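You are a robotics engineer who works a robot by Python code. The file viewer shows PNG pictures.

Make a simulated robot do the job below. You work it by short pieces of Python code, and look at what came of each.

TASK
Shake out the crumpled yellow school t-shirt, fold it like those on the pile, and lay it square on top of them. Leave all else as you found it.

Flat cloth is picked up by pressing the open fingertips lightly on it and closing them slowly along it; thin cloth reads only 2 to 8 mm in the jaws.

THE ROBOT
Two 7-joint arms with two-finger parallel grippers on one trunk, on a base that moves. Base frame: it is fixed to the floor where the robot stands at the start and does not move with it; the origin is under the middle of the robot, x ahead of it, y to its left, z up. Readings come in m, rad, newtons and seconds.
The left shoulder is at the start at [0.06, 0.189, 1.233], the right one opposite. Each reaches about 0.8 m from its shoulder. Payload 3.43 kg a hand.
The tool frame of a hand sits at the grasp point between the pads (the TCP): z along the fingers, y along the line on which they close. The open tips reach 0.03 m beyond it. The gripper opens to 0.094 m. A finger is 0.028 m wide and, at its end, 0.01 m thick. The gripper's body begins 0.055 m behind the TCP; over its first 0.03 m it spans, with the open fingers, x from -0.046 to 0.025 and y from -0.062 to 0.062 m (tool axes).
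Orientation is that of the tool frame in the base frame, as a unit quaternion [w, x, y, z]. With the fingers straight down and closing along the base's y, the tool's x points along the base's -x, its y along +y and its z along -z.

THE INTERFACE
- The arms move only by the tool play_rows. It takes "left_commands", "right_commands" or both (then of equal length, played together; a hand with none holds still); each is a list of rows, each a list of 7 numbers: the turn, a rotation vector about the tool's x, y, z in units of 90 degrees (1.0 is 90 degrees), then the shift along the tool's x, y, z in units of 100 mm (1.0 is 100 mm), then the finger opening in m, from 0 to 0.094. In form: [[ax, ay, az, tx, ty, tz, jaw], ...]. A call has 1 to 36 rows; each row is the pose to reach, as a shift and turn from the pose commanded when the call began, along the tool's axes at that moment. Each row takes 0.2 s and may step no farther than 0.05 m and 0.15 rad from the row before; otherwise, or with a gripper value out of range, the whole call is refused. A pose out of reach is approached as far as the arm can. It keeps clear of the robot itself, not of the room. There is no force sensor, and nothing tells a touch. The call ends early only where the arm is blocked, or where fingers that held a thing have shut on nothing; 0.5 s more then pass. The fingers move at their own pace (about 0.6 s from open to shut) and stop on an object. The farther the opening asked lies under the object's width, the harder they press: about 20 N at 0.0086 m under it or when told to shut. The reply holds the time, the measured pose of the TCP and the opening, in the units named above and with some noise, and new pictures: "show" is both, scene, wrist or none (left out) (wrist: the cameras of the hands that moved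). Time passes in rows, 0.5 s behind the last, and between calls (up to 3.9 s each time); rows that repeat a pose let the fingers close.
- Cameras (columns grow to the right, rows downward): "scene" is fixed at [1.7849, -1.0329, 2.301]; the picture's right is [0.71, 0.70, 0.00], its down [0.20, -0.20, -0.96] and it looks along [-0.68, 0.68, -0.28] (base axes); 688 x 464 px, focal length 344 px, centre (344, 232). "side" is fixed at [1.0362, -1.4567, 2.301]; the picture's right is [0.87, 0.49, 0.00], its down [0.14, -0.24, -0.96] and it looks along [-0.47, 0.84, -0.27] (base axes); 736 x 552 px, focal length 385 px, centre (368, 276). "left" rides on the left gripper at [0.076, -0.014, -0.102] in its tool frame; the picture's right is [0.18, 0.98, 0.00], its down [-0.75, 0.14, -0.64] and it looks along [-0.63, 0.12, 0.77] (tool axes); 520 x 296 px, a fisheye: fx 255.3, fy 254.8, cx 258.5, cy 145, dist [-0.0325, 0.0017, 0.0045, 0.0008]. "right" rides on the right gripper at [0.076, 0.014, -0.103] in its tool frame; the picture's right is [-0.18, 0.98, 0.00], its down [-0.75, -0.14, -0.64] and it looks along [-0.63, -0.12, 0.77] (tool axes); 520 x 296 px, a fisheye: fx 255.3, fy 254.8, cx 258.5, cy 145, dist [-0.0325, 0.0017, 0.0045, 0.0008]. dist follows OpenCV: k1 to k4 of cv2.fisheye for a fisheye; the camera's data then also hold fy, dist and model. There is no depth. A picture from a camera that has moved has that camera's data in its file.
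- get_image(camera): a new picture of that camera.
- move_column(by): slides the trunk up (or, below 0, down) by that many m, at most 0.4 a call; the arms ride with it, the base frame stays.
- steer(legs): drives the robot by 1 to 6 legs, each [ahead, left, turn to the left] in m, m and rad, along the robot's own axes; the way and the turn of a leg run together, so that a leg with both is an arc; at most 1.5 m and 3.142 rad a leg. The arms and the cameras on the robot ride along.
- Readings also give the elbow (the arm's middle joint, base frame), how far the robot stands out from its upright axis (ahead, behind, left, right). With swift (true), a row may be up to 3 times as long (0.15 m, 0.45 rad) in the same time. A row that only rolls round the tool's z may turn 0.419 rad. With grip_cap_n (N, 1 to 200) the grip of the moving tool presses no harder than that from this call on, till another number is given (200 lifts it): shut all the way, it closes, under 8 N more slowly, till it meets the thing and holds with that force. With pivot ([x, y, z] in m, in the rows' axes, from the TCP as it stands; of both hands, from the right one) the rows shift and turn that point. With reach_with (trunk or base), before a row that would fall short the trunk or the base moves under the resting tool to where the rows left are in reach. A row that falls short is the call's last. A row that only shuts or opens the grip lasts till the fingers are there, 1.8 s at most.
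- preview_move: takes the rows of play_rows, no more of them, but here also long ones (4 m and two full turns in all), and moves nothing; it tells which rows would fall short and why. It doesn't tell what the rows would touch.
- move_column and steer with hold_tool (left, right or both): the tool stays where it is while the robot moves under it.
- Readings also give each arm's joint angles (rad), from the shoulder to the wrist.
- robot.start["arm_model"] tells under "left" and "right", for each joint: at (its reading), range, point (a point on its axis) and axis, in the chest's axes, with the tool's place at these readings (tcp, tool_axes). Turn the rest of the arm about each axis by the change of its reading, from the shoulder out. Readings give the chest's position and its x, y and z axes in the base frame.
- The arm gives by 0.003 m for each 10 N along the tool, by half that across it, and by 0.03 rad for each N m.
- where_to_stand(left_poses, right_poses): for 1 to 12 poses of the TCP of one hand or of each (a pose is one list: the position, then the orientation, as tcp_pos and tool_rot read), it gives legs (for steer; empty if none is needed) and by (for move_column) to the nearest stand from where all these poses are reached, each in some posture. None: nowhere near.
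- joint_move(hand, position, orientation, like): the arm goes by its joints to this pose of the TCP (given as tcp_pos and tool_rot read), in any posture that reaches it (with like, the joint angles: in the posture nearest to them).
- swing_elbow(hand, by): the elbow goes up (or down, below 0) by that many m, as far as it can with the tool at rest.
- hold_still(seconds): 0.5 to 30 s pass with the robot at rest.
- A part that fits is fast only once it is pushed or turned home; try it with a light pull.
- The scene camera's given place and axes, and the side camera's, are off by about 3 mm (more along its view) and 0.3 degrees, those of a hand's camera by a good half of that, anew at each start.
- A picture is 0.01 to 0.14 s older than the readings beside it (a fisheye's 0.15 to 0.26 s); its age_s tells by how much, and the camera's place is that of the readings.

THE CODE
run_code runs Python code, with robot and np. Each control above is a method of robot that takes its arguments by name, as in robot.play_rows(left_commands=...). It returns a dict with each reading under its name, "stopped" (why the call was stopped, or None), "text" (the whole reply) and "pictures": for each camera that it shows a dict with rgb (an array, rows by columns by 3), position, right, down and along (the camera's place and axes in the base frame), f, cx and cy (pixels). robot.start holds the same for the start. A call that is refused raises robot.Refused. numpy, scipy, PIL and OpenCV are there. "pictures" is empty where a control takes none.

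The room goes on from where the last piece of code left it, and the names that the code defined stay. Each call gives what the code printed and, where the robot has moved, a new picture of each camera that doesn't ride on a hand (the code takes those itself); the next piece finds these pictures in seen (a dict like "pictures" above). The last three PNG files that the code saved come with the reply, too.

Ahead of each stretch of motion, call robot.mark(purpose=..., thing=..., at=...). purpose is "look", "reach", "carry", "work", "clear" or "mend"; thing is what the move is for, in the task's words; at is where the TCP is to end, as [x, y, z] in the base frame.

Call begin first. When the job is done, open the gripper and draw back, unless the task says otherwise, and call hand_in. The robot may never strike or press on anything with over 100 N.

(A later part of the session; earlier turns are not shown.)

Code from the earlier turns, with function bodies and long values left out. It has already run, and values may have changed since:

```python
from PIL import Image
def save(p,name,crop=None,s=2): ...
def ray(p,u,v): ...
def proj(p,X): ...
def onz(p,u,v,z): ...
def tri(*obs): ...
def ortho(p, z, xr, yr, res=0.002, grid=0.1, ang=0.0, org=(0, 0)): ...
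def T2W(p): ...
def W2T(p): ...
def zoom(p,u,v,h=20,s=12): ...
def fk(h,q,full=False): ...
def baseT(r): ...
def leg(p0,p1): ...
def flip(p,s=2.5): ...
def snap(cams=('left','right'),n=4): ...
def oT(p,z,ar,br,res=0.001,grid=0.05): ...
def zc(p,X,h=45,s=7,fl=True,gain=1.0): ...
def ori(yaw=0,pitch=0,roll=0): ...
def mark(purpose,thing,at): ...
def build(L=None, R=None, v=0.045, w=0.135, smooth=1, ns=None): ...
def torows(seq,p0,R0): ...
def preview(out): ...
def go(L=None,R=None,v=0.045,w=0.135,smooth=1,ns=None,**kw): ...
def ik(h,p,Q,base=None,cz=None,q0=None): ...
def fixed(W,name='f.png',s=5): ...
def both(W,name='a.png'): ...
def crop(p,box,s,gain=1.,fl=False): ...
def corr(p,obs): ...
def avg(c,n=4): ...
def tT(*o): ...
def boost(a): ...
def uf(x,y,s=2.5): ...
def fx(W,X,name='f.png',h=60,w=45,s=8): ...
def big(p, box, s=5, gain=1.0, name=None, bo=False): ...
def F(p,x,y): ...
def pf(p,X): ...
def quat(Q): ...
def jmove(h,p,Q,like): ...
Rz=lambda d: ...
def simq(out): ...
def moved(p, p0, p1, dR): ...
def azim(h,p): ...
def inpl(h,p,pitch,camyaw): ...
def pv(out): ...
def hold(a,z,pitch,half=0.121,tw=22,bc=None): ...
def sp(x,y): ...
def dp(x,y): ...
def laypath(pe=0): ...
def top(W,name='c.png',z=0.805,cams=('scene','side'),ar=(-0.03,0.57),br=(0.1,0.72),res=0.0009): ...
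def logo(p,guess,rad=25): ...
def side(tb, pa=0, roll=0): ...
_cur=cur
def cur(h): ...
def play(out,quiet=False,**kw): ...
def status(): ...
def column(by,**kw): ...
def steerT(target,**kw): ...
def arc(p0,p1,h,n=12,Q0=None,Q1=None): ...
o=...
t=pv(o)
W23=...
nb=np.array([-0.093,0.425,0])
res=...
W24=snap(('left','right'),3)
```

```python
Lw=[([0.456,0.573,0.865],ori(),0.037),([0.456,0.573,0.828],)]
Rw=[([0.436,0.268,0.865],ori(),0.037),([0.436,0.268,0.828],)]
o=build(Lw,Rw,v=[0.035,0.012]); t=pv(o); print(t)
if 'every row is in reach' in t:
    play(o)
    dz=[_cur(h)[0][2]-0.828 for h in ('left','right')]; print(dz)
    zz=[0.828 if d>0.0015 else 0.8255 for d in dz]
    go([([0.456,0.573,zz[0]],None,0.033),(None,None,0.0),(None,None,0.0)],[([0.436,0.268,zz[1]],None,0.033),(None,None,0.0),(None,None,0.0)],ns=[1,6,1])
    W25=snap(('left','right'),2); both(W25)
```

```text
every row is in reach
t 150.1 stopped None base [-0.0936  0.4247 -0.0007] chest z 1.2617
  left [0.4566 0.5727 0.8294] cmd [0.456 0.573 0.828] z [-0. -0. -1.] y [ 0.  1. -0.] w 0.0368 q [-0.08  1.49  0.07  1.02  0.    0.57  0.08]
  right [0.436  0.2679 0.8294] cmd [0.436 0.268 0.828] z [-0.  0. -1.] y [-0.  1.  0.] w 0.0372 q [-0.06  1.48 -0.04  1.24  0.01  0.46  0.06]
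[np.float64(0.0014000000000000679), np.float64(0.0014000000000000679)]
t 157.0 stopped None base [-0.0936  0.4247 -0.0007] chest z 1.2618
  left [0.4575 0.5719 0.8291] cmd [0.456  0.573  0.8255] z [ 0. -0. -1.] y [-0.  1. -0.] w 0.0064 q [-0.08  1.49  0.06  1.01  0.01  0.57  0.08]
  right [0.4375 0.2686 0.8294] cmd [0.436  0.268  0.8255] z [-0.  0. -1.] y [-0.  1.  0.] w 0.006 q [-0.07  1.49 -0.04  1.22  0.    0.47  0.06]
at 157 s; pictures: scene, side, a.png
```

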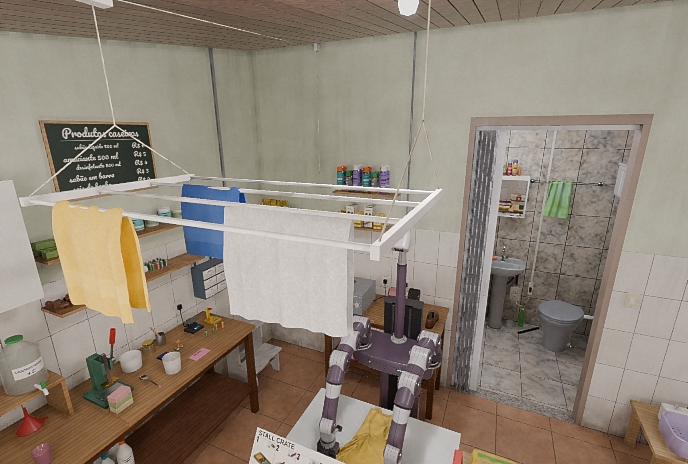

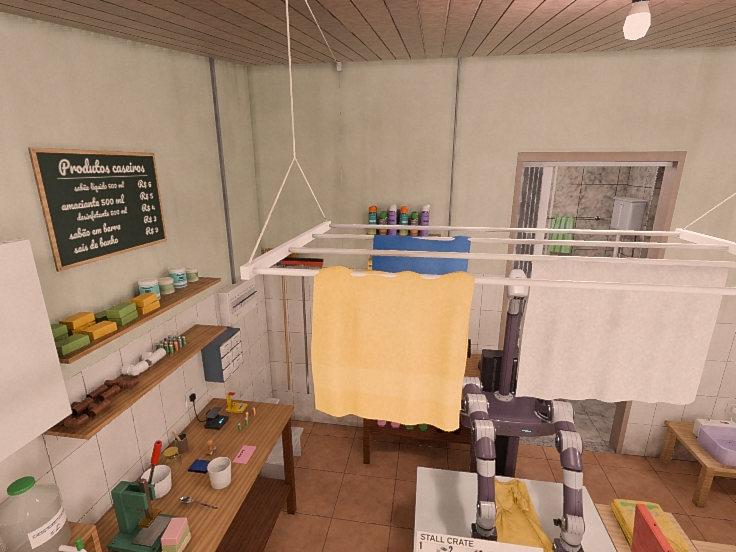

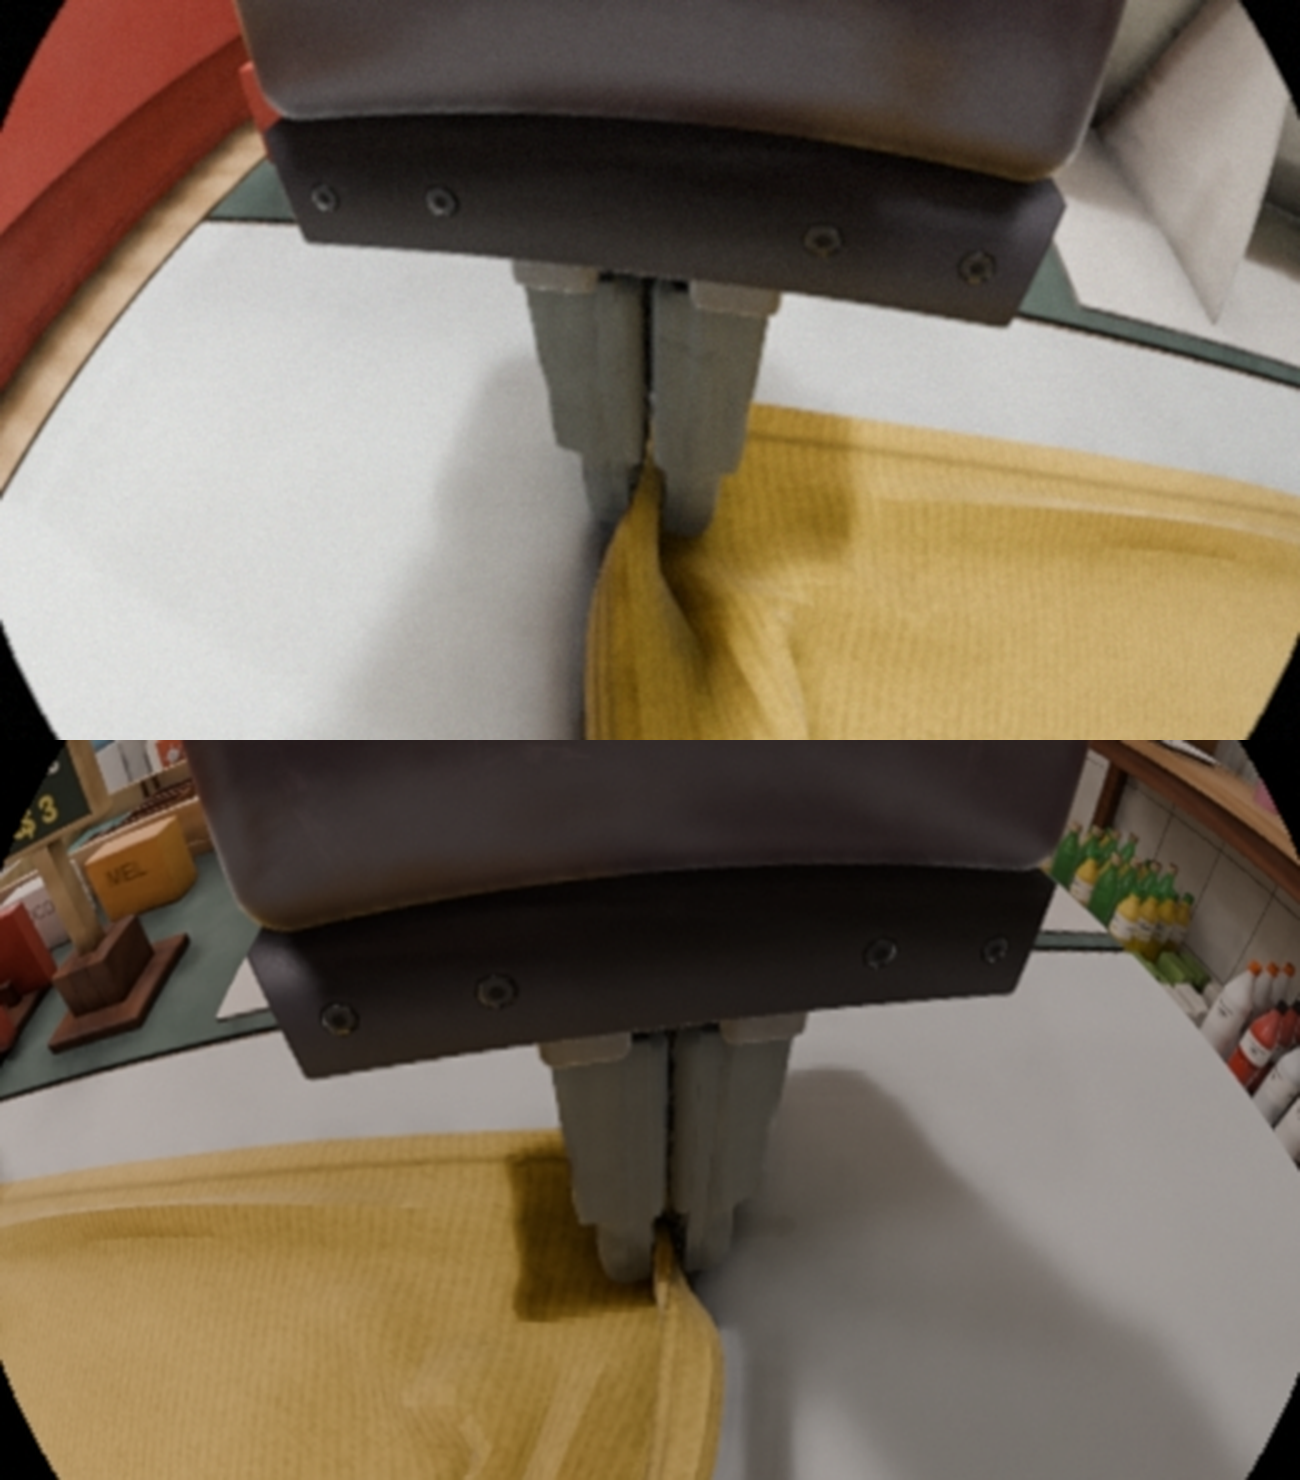

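```python
mark('work','fold the left hem corner of the t-shirt in',[0.466,0.484,0.841])
o=build(L=arc([0.456,0.572,0.829],[0.466,0.484,0.841],0.03,9),smooth=0); t=pv(o); print(t)
if 'every row is in reach' in t:
    play(o); W26=snap(('left','right','scene','side'),3); both(W26); top(W26,z=0.81); top(W26,'b.png',z=0.808,cams=('left','right'),ar=(0.3,0.56),br=(0.2,0.65),res=0.00065)
```

```text
every row is in reach
t 159.2 stopped None base [-0.0936  0.4247 -0.0007] chest z 1.2618
  left [0.4662 0.484  0.841 ] cmd [0.466 0.484 0.841] z [-0. -0. -1.] y [-0.  1. -0.] w 0.0036 q [-0.25  1.55  0.01  0.88  0.    0.7   0.25]
  right [0.4376 0.2687 0.8294] cmd [0.436  0.268  0.8255] z [-0.  0. -1.] y [-0.  1.  0.] w 0.0056 q [-0.07  1.49 -0.04  1.23  0.    0.47  0.06]
at 159 s; pictures: scene, side, a.png, c.png, b.png
```

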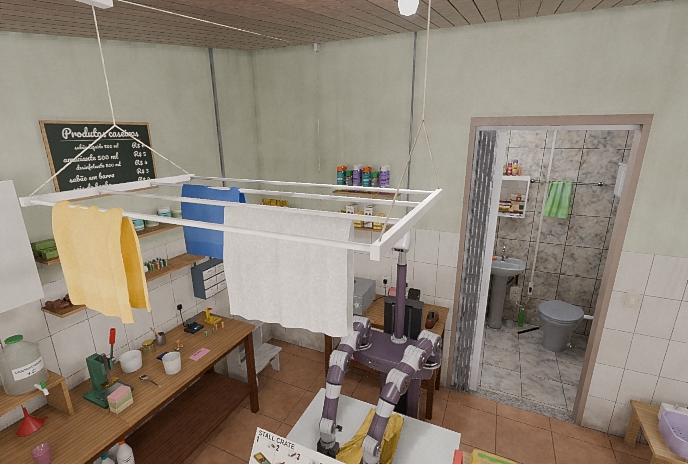

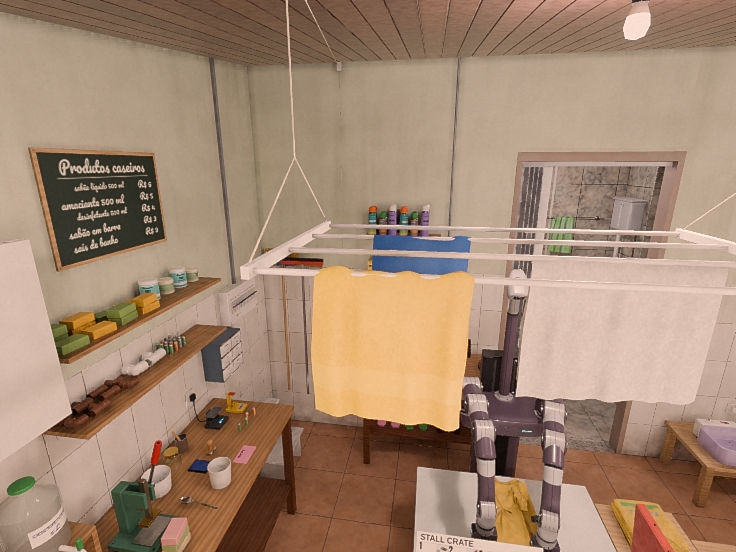

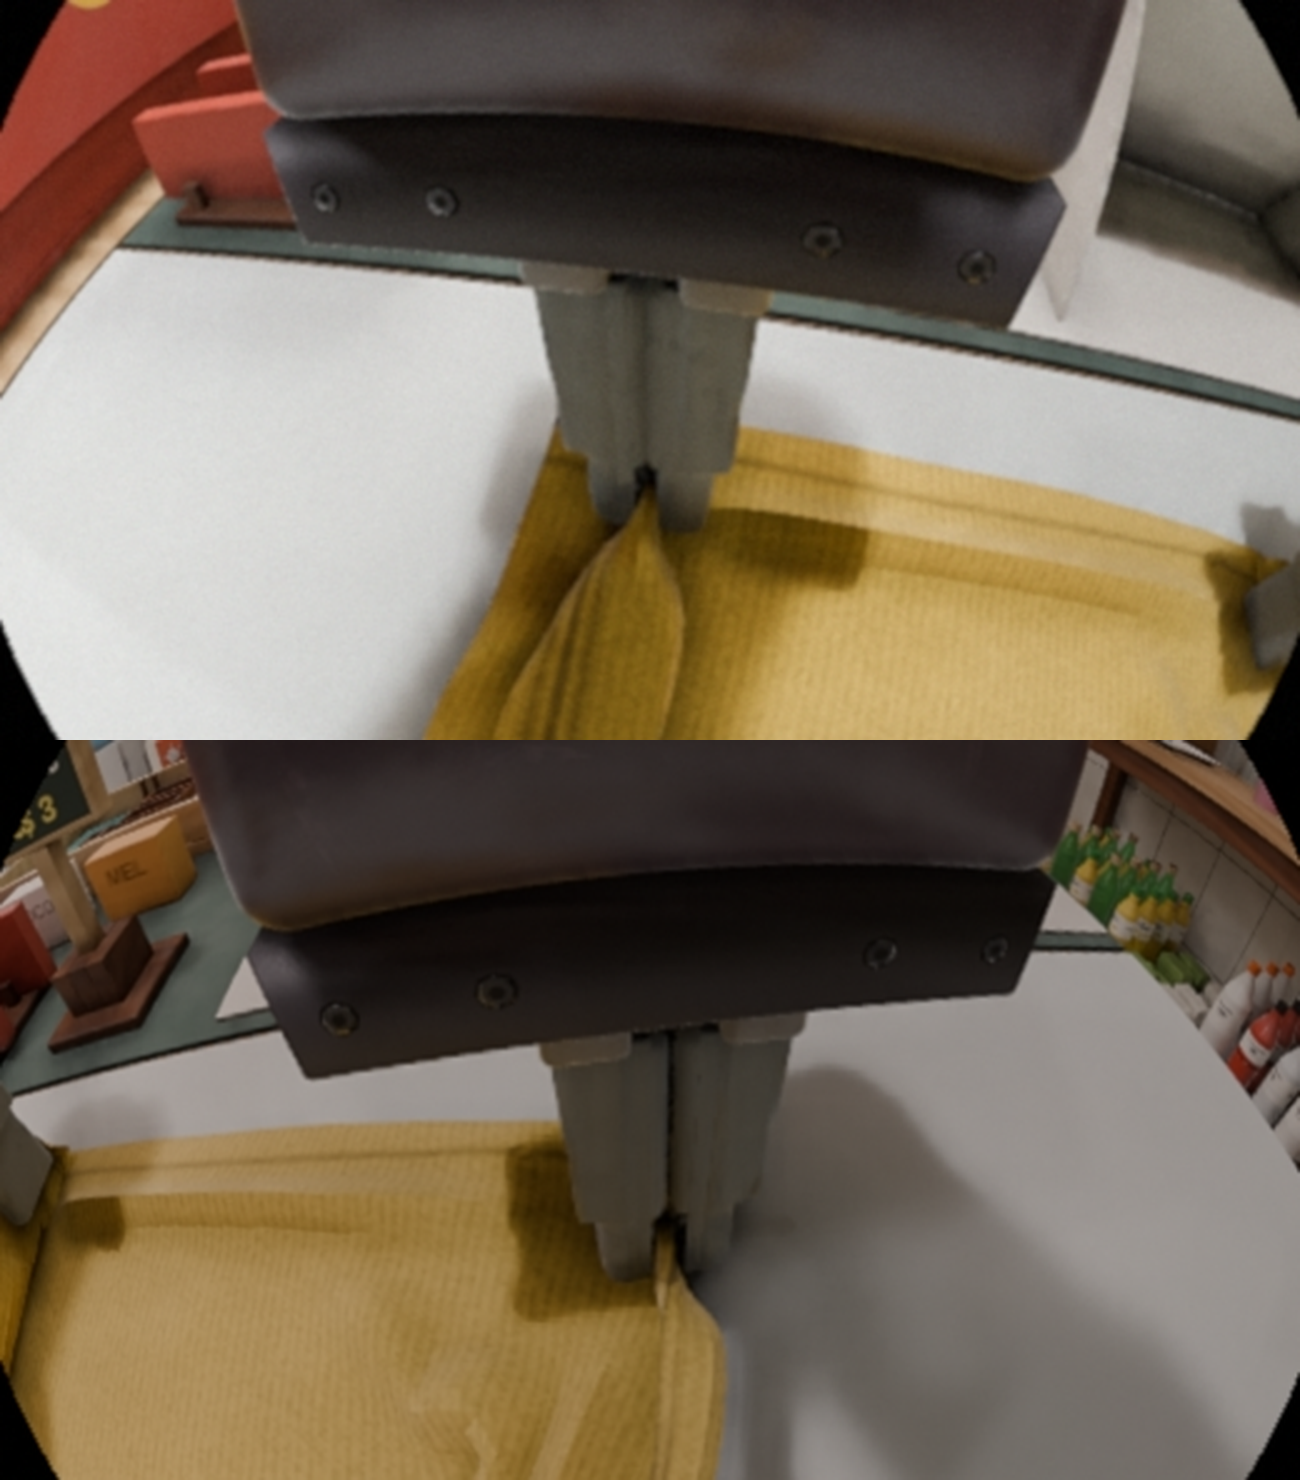

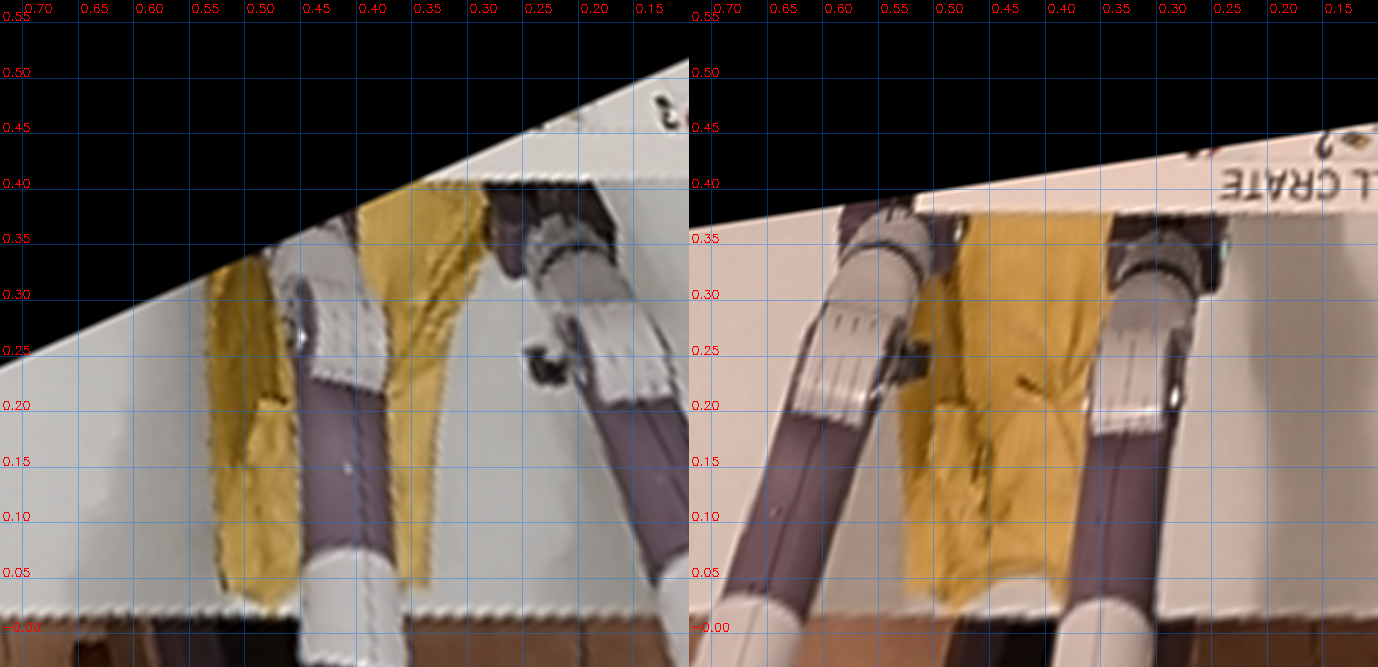

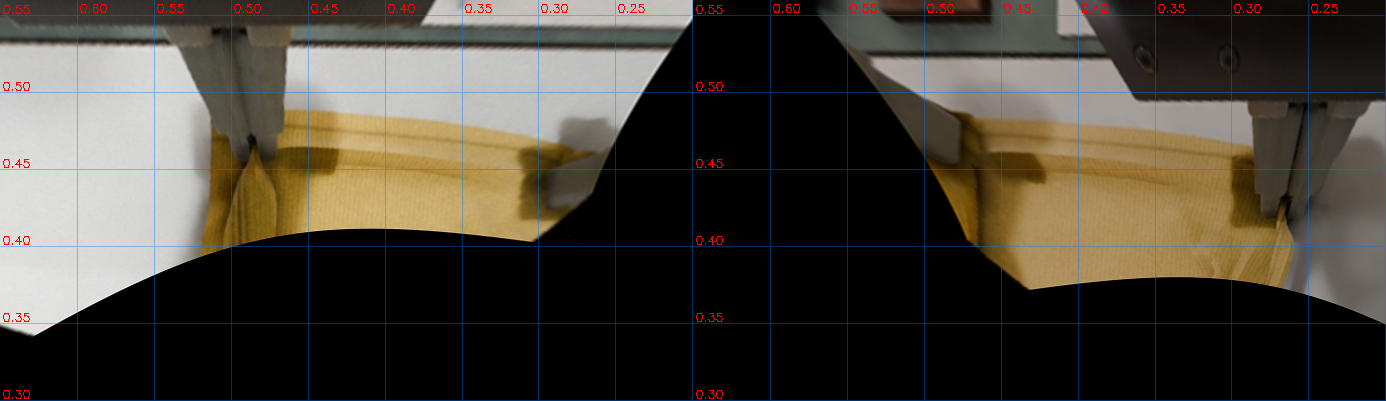

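```python
mark('clear','left hem corner of the t-shirt',[0.45,0.57,0.93])
o=build(L=[([0.466,0.477,0.846],None,0.018),([0.466,0.44,0.849],None,0.024),([0.462,0.44,0.885],None,0.03),([0.45,0.57,0.93],ori(0,0,-88),0.04)],v=[0.004,0.012,0.02,0.04]); t=pv(o); print(t)
if 'every row is in reach' in t:
    play(o); W27=snap(('left','right','scene','side'),3); both(W27); top(W27,z=0.81); top(W27,'b.png',z=0.808,cams=('left','right'),ar=(0.25,0.56),br=(0.2,0.65),res=0.00065)
```

```text
every row is in reach
t 164.3 stopped None base [-0.0936  0.4247 -0.0007] chest z 1.2618
  left [0.4501 0.5702 0.9301] cmd [0.45 0.57 0.93] z [-0. -0. -1.] y [ 1.    0.03 -0.  ] w 0.0396 q [-0.09  1.14  0.14  1.25  0.    0.61 -1.45]
  right [0.4376 0.2687 0.8294] cmd [0.436  0.268  0.8255] z [-0.  0. -1.] y [-0.  1.  0.] w 0.0056 q [-0.07  1.49 -0.04  1.23  0.    0.47  0.07]
at 164 s; pictures: scene, side, a.png, c.png, b.png
```

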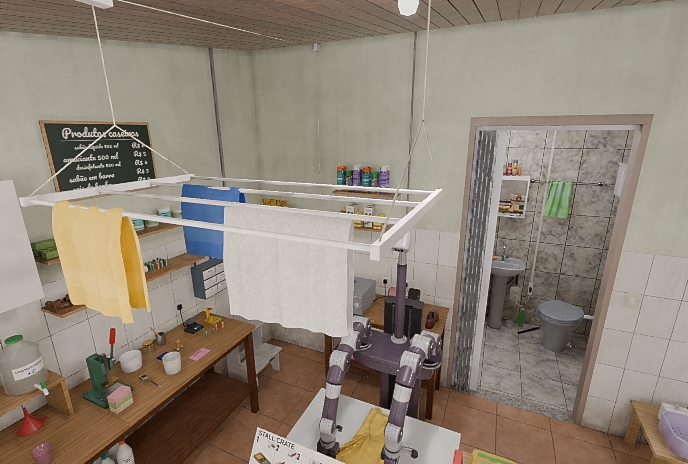

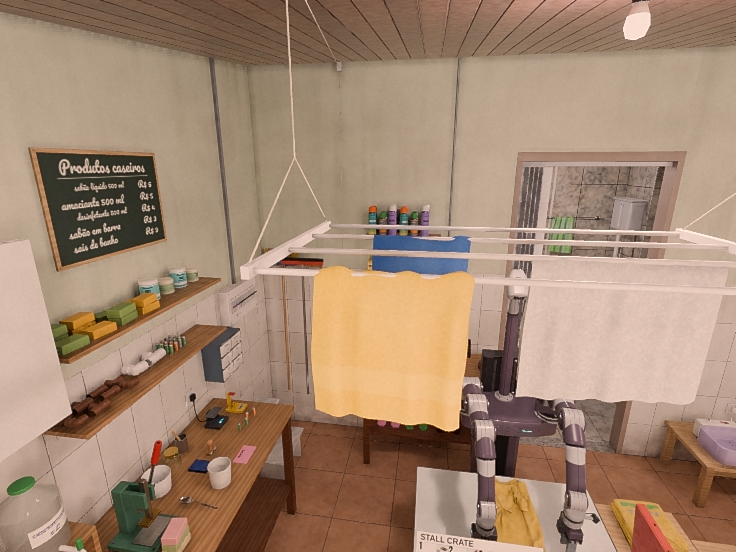

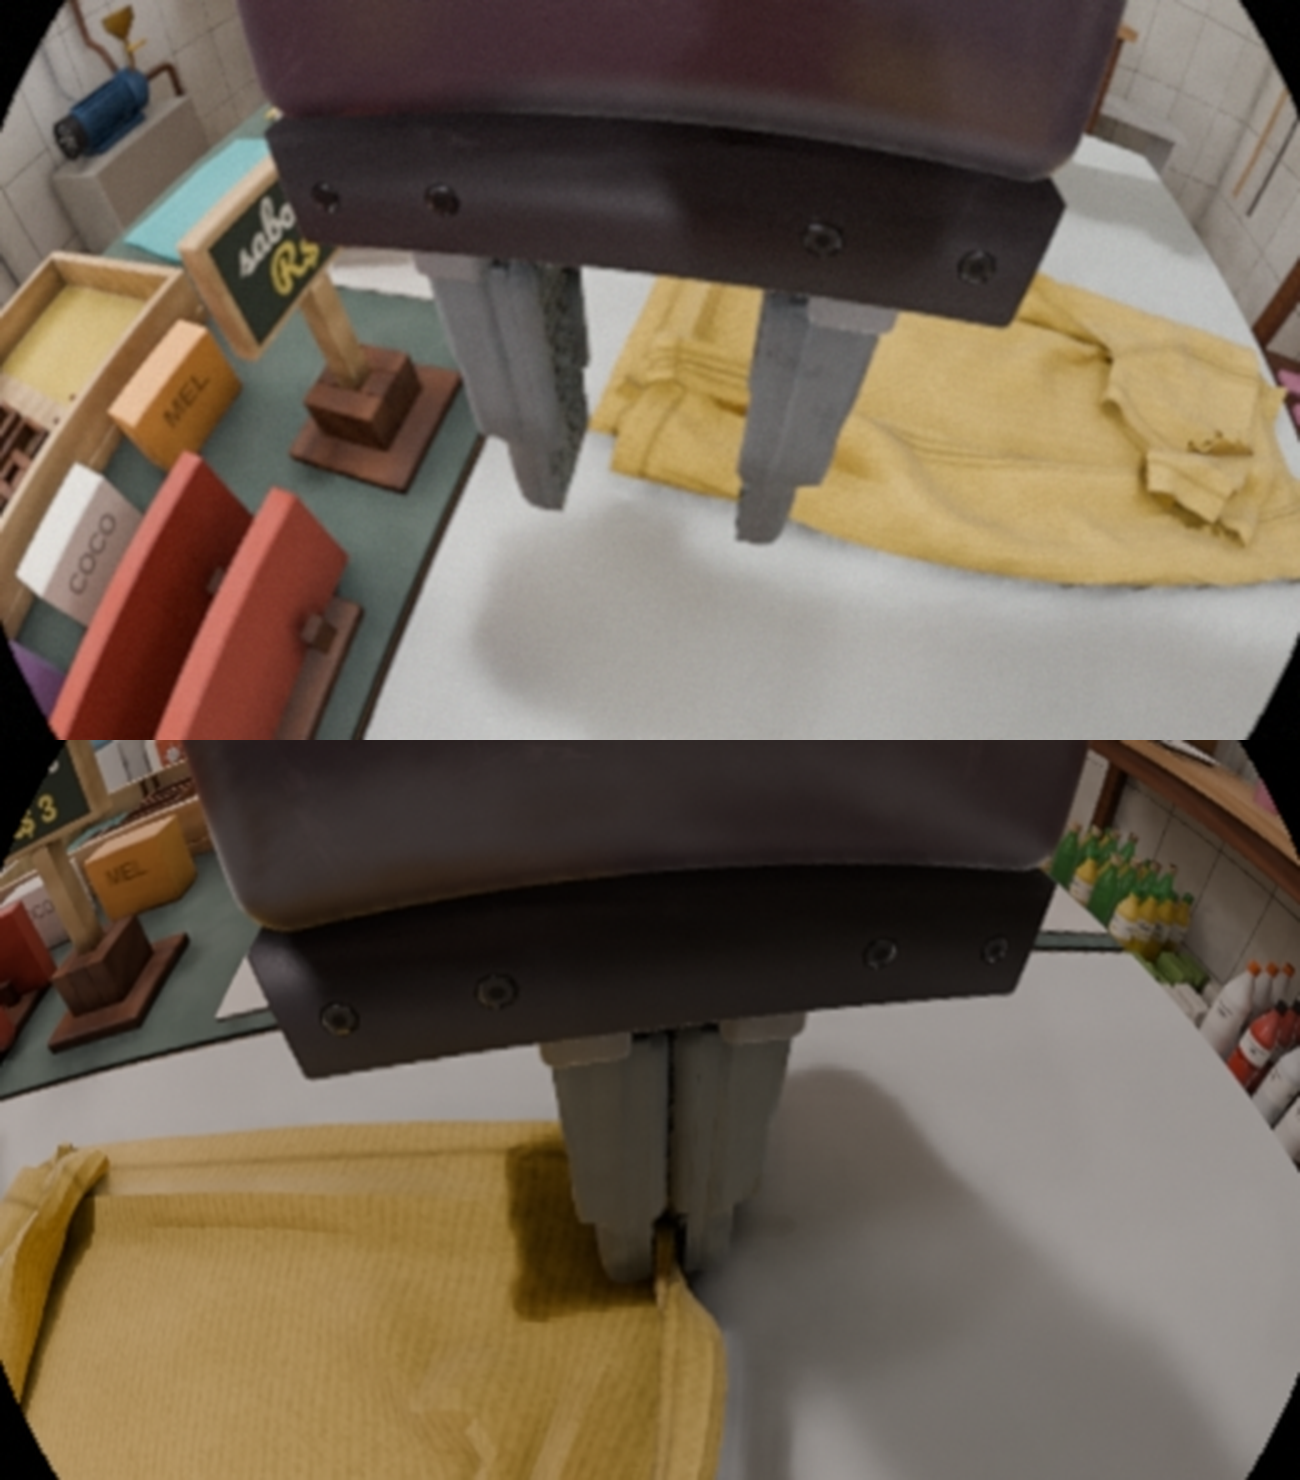

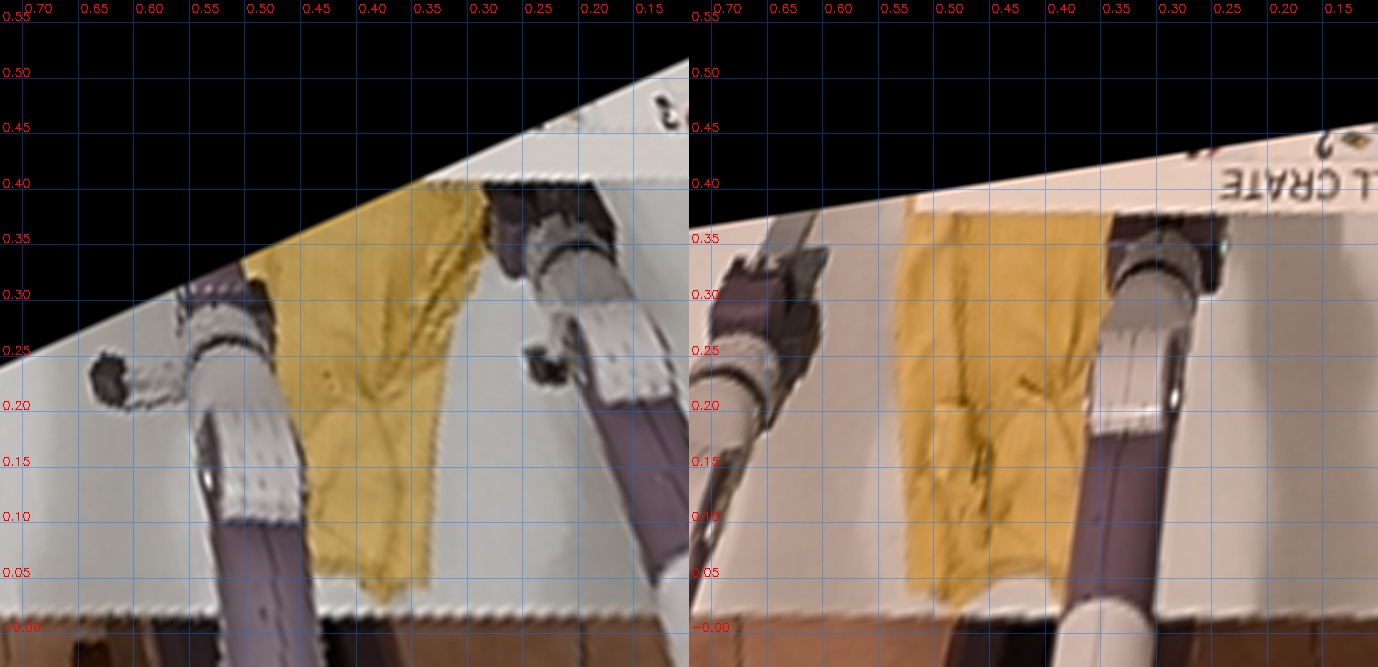

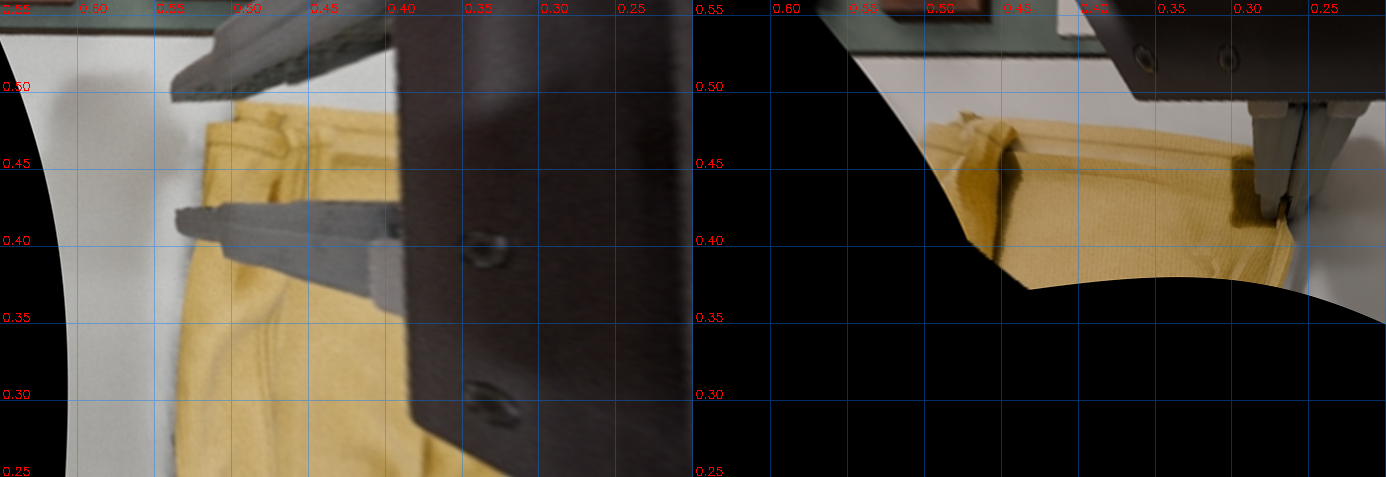

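```python
mark('work','fold the right hem corner of the t-shirt in',[0.458,0.386,0.841])
o=build(R=arc([0.437,0.268,0.829],[0.458,0.386,0.841],0.038,10),smooth=0); t=pv(o); print(t)
if 'every row is in reach' in t:
    play(o); W28=snap(('left','right','scene','side'),3); both(W28); top(W28,z=0.81); top(W28,'b.png',z=0.808,cams=('left','right'),ar=(0.25,0.56),br=(0.2,0.65),res=0.00065)
```

```text
every row is in reach
t 166.9 stopped None base [-0.0936  0.4247 -0.0007] chest z 1.2616
  left [0.4505 0.5691 0.9293] cmd [0.45 0.57 0.93] z [-0. -0. -1.] y [ 1.    0.03 -0.  ] w 0.0396 q [-0.09  1.14  0.14  1.26  0.    0.6  -1.45]
  right [0.4586 0.3864 0.8406] cmd [0.458 0.386 0.841] z [ 0.  0. -1.] y [-0.  1.  0.] w 0.0032 q [-0.3   1.59 -0.1   0.99 -0.    0.66  0.3 ]
at 167 s; pictures: scene, side, a.png, c.png, b.png
```

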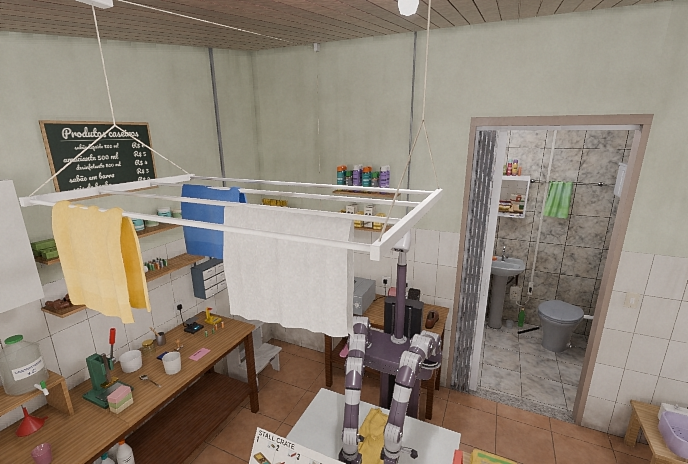

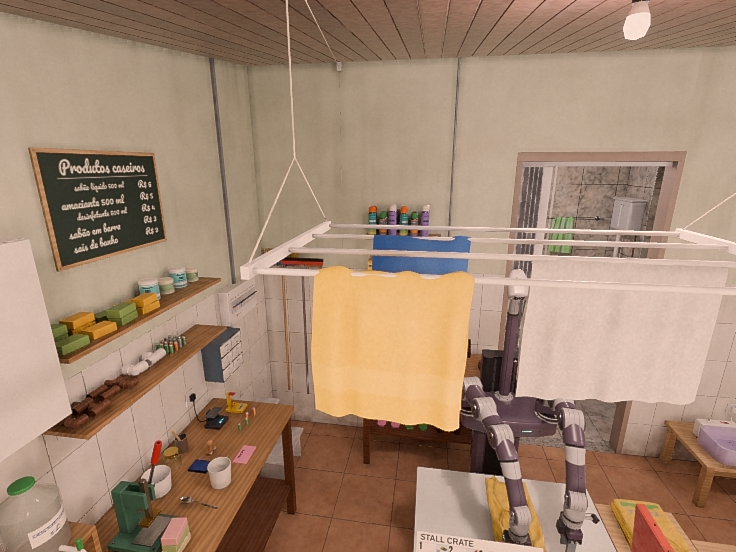

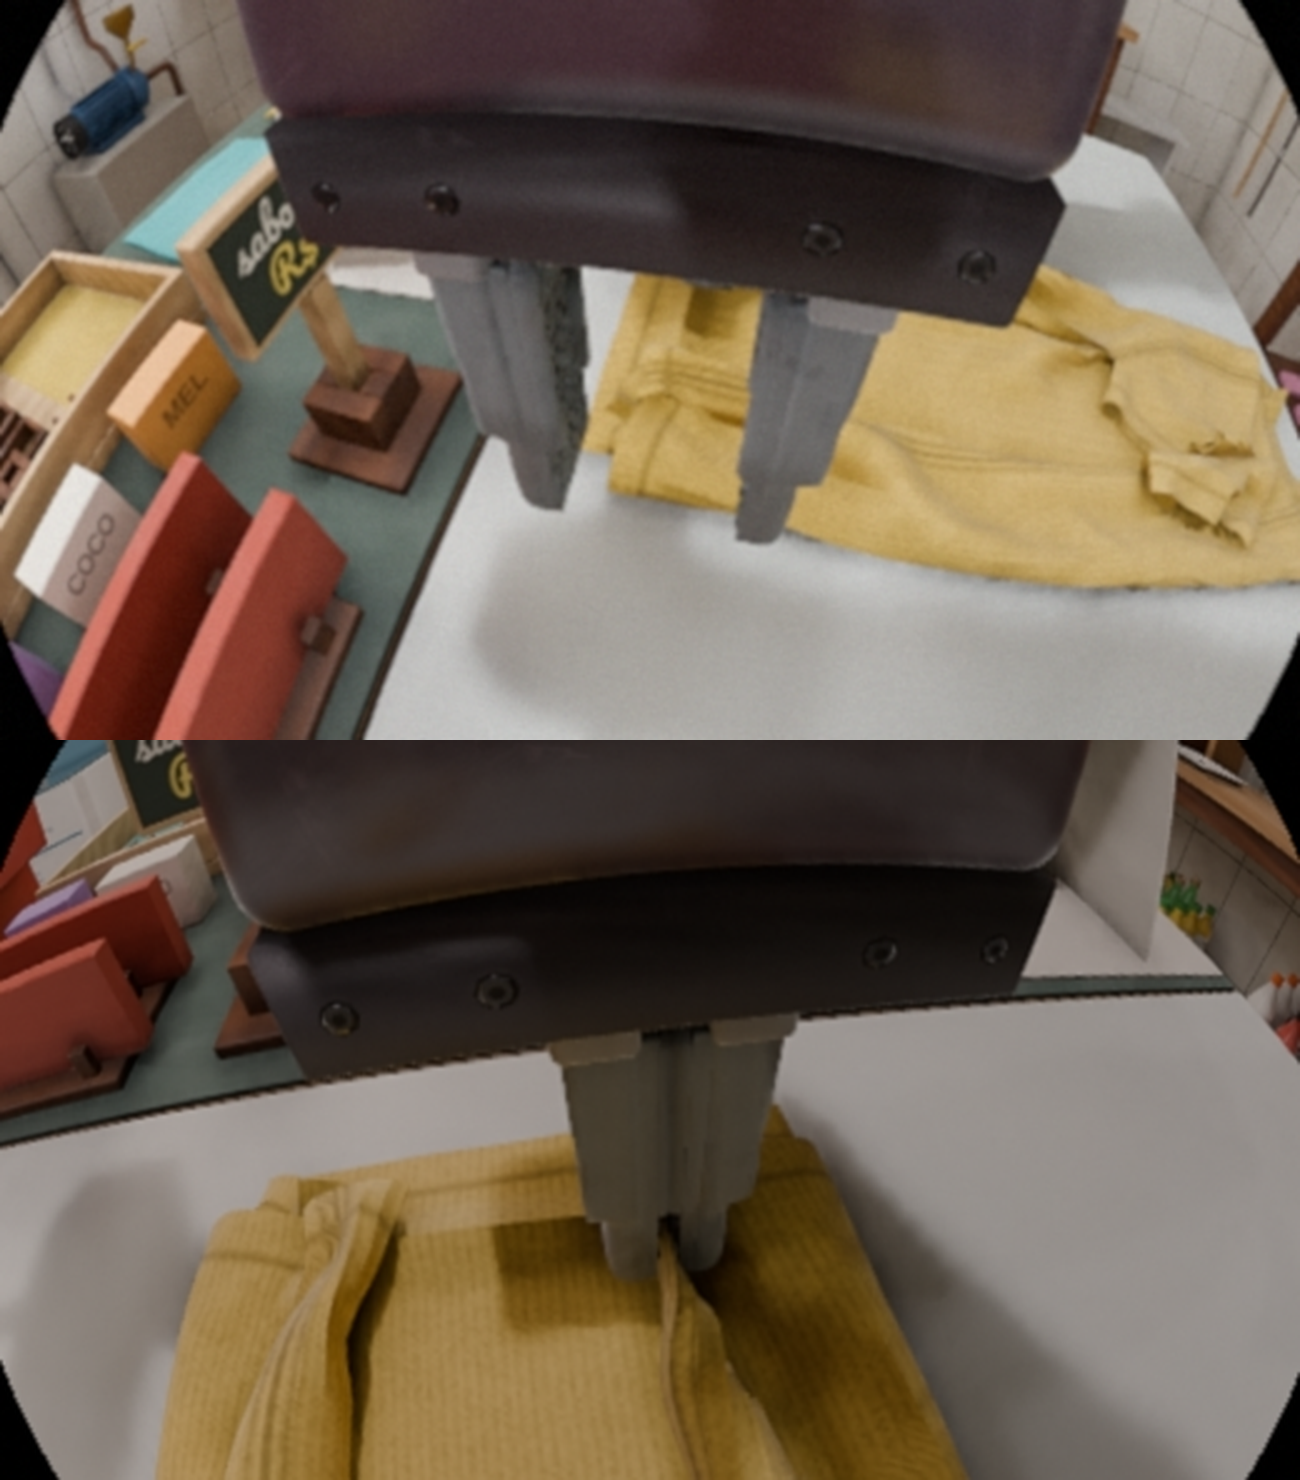

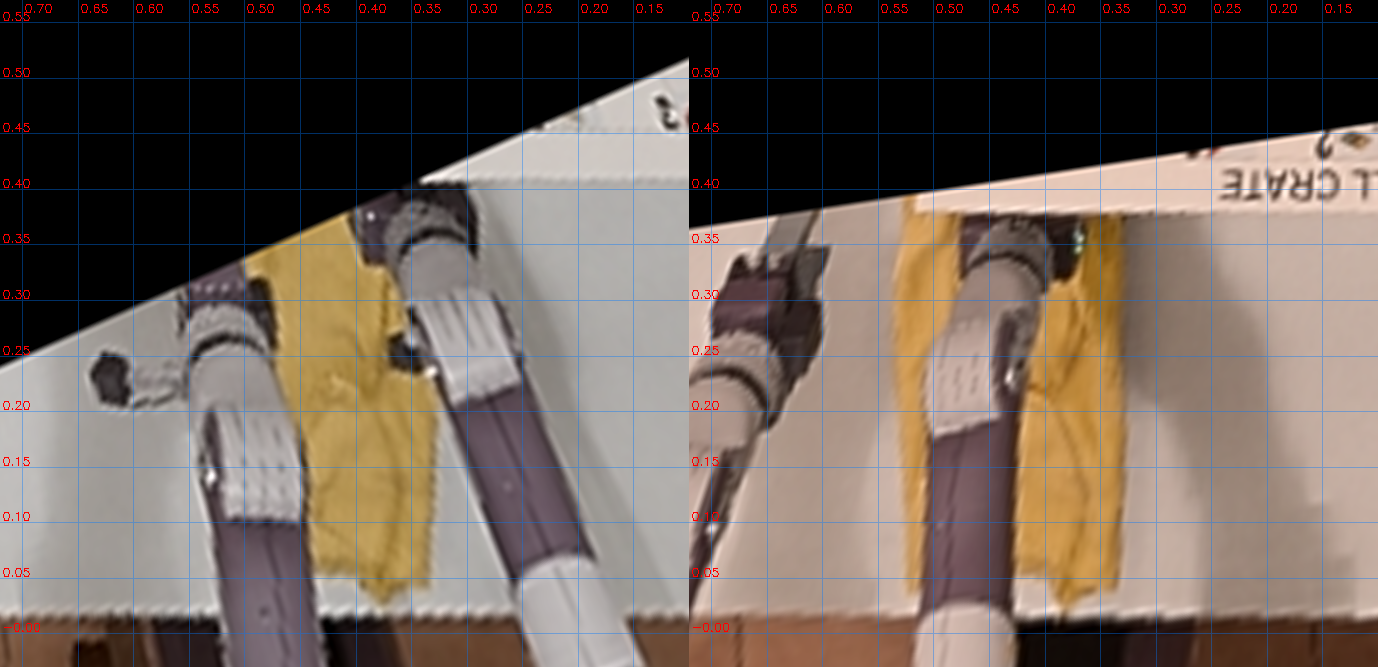

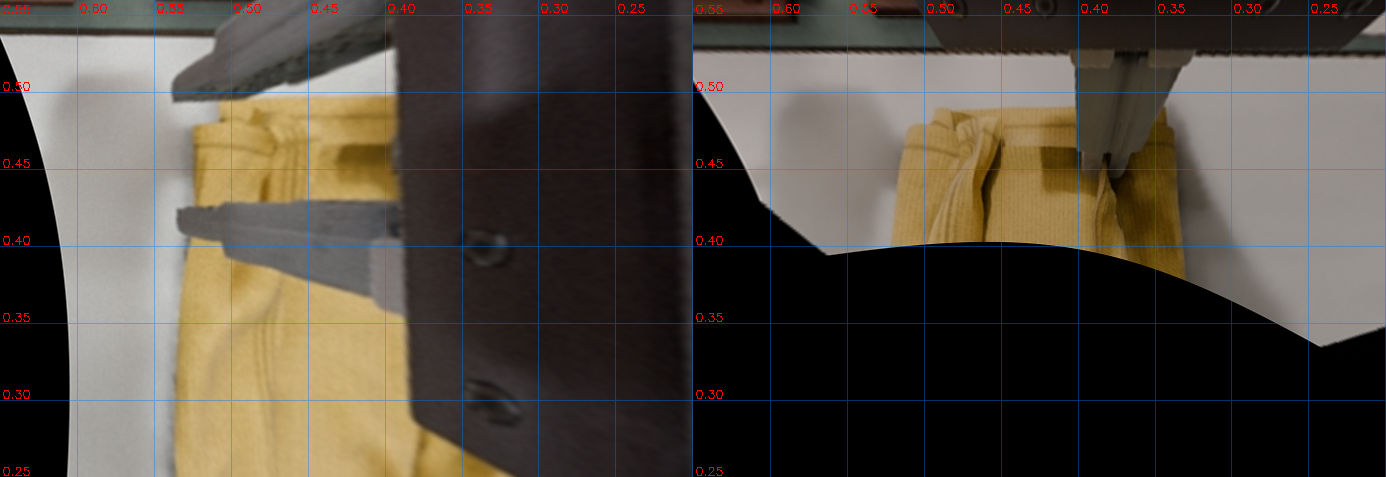

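```python
mark('clear','right hem corner of the t-shirt',[0.45,0.30,0.93])
o=build(R=[([0.458,0.393,0.846],None,0.018),([0.458,0.428,0.849],None,0.024),([0.456,0.426,0.885],None,0.03),([0.45,0.31,0.93],ori(0,0,88),0.05)],v=[0.004,0.012,0.02,0.04]); t=pv(o); print(t)
if 'every row is in reach' in t:
    play(o); W29=snap(('left','right','scene','side'),3); both(W29); top(W29,z=0.81); top(W29,'b.png',z=0.808,cams=('left','right'),ar=(0.0,0.56),br=(0.25,0.6),res=0.0006)
```

```text
every row is in reach
t 171.2 stopped None base [-0.0936  0.4247 -0.0007] chest z 1.2616
  left [0.4506 0.5686 0.9293] cmd [0.45 0.57 0.93] z [-0. -0. -1.] y [ 1.    0.03 -0.  ] w 0.0396 q [-0.09  1.14  0.14  1.26  0.    0.6  -1.45]
  right [0.4499 0.3094 0.93  ] cmd [0.45 0.31 0.93] z [ 0.  0. -1.] y [-1.    0.03 -0.  ] w 0.05 q [-0.15  1.21  0.    1.34  0.01  0.59 -1.39]
at 171 s; pictures: scene, side, a.png, c.png, b.png
```

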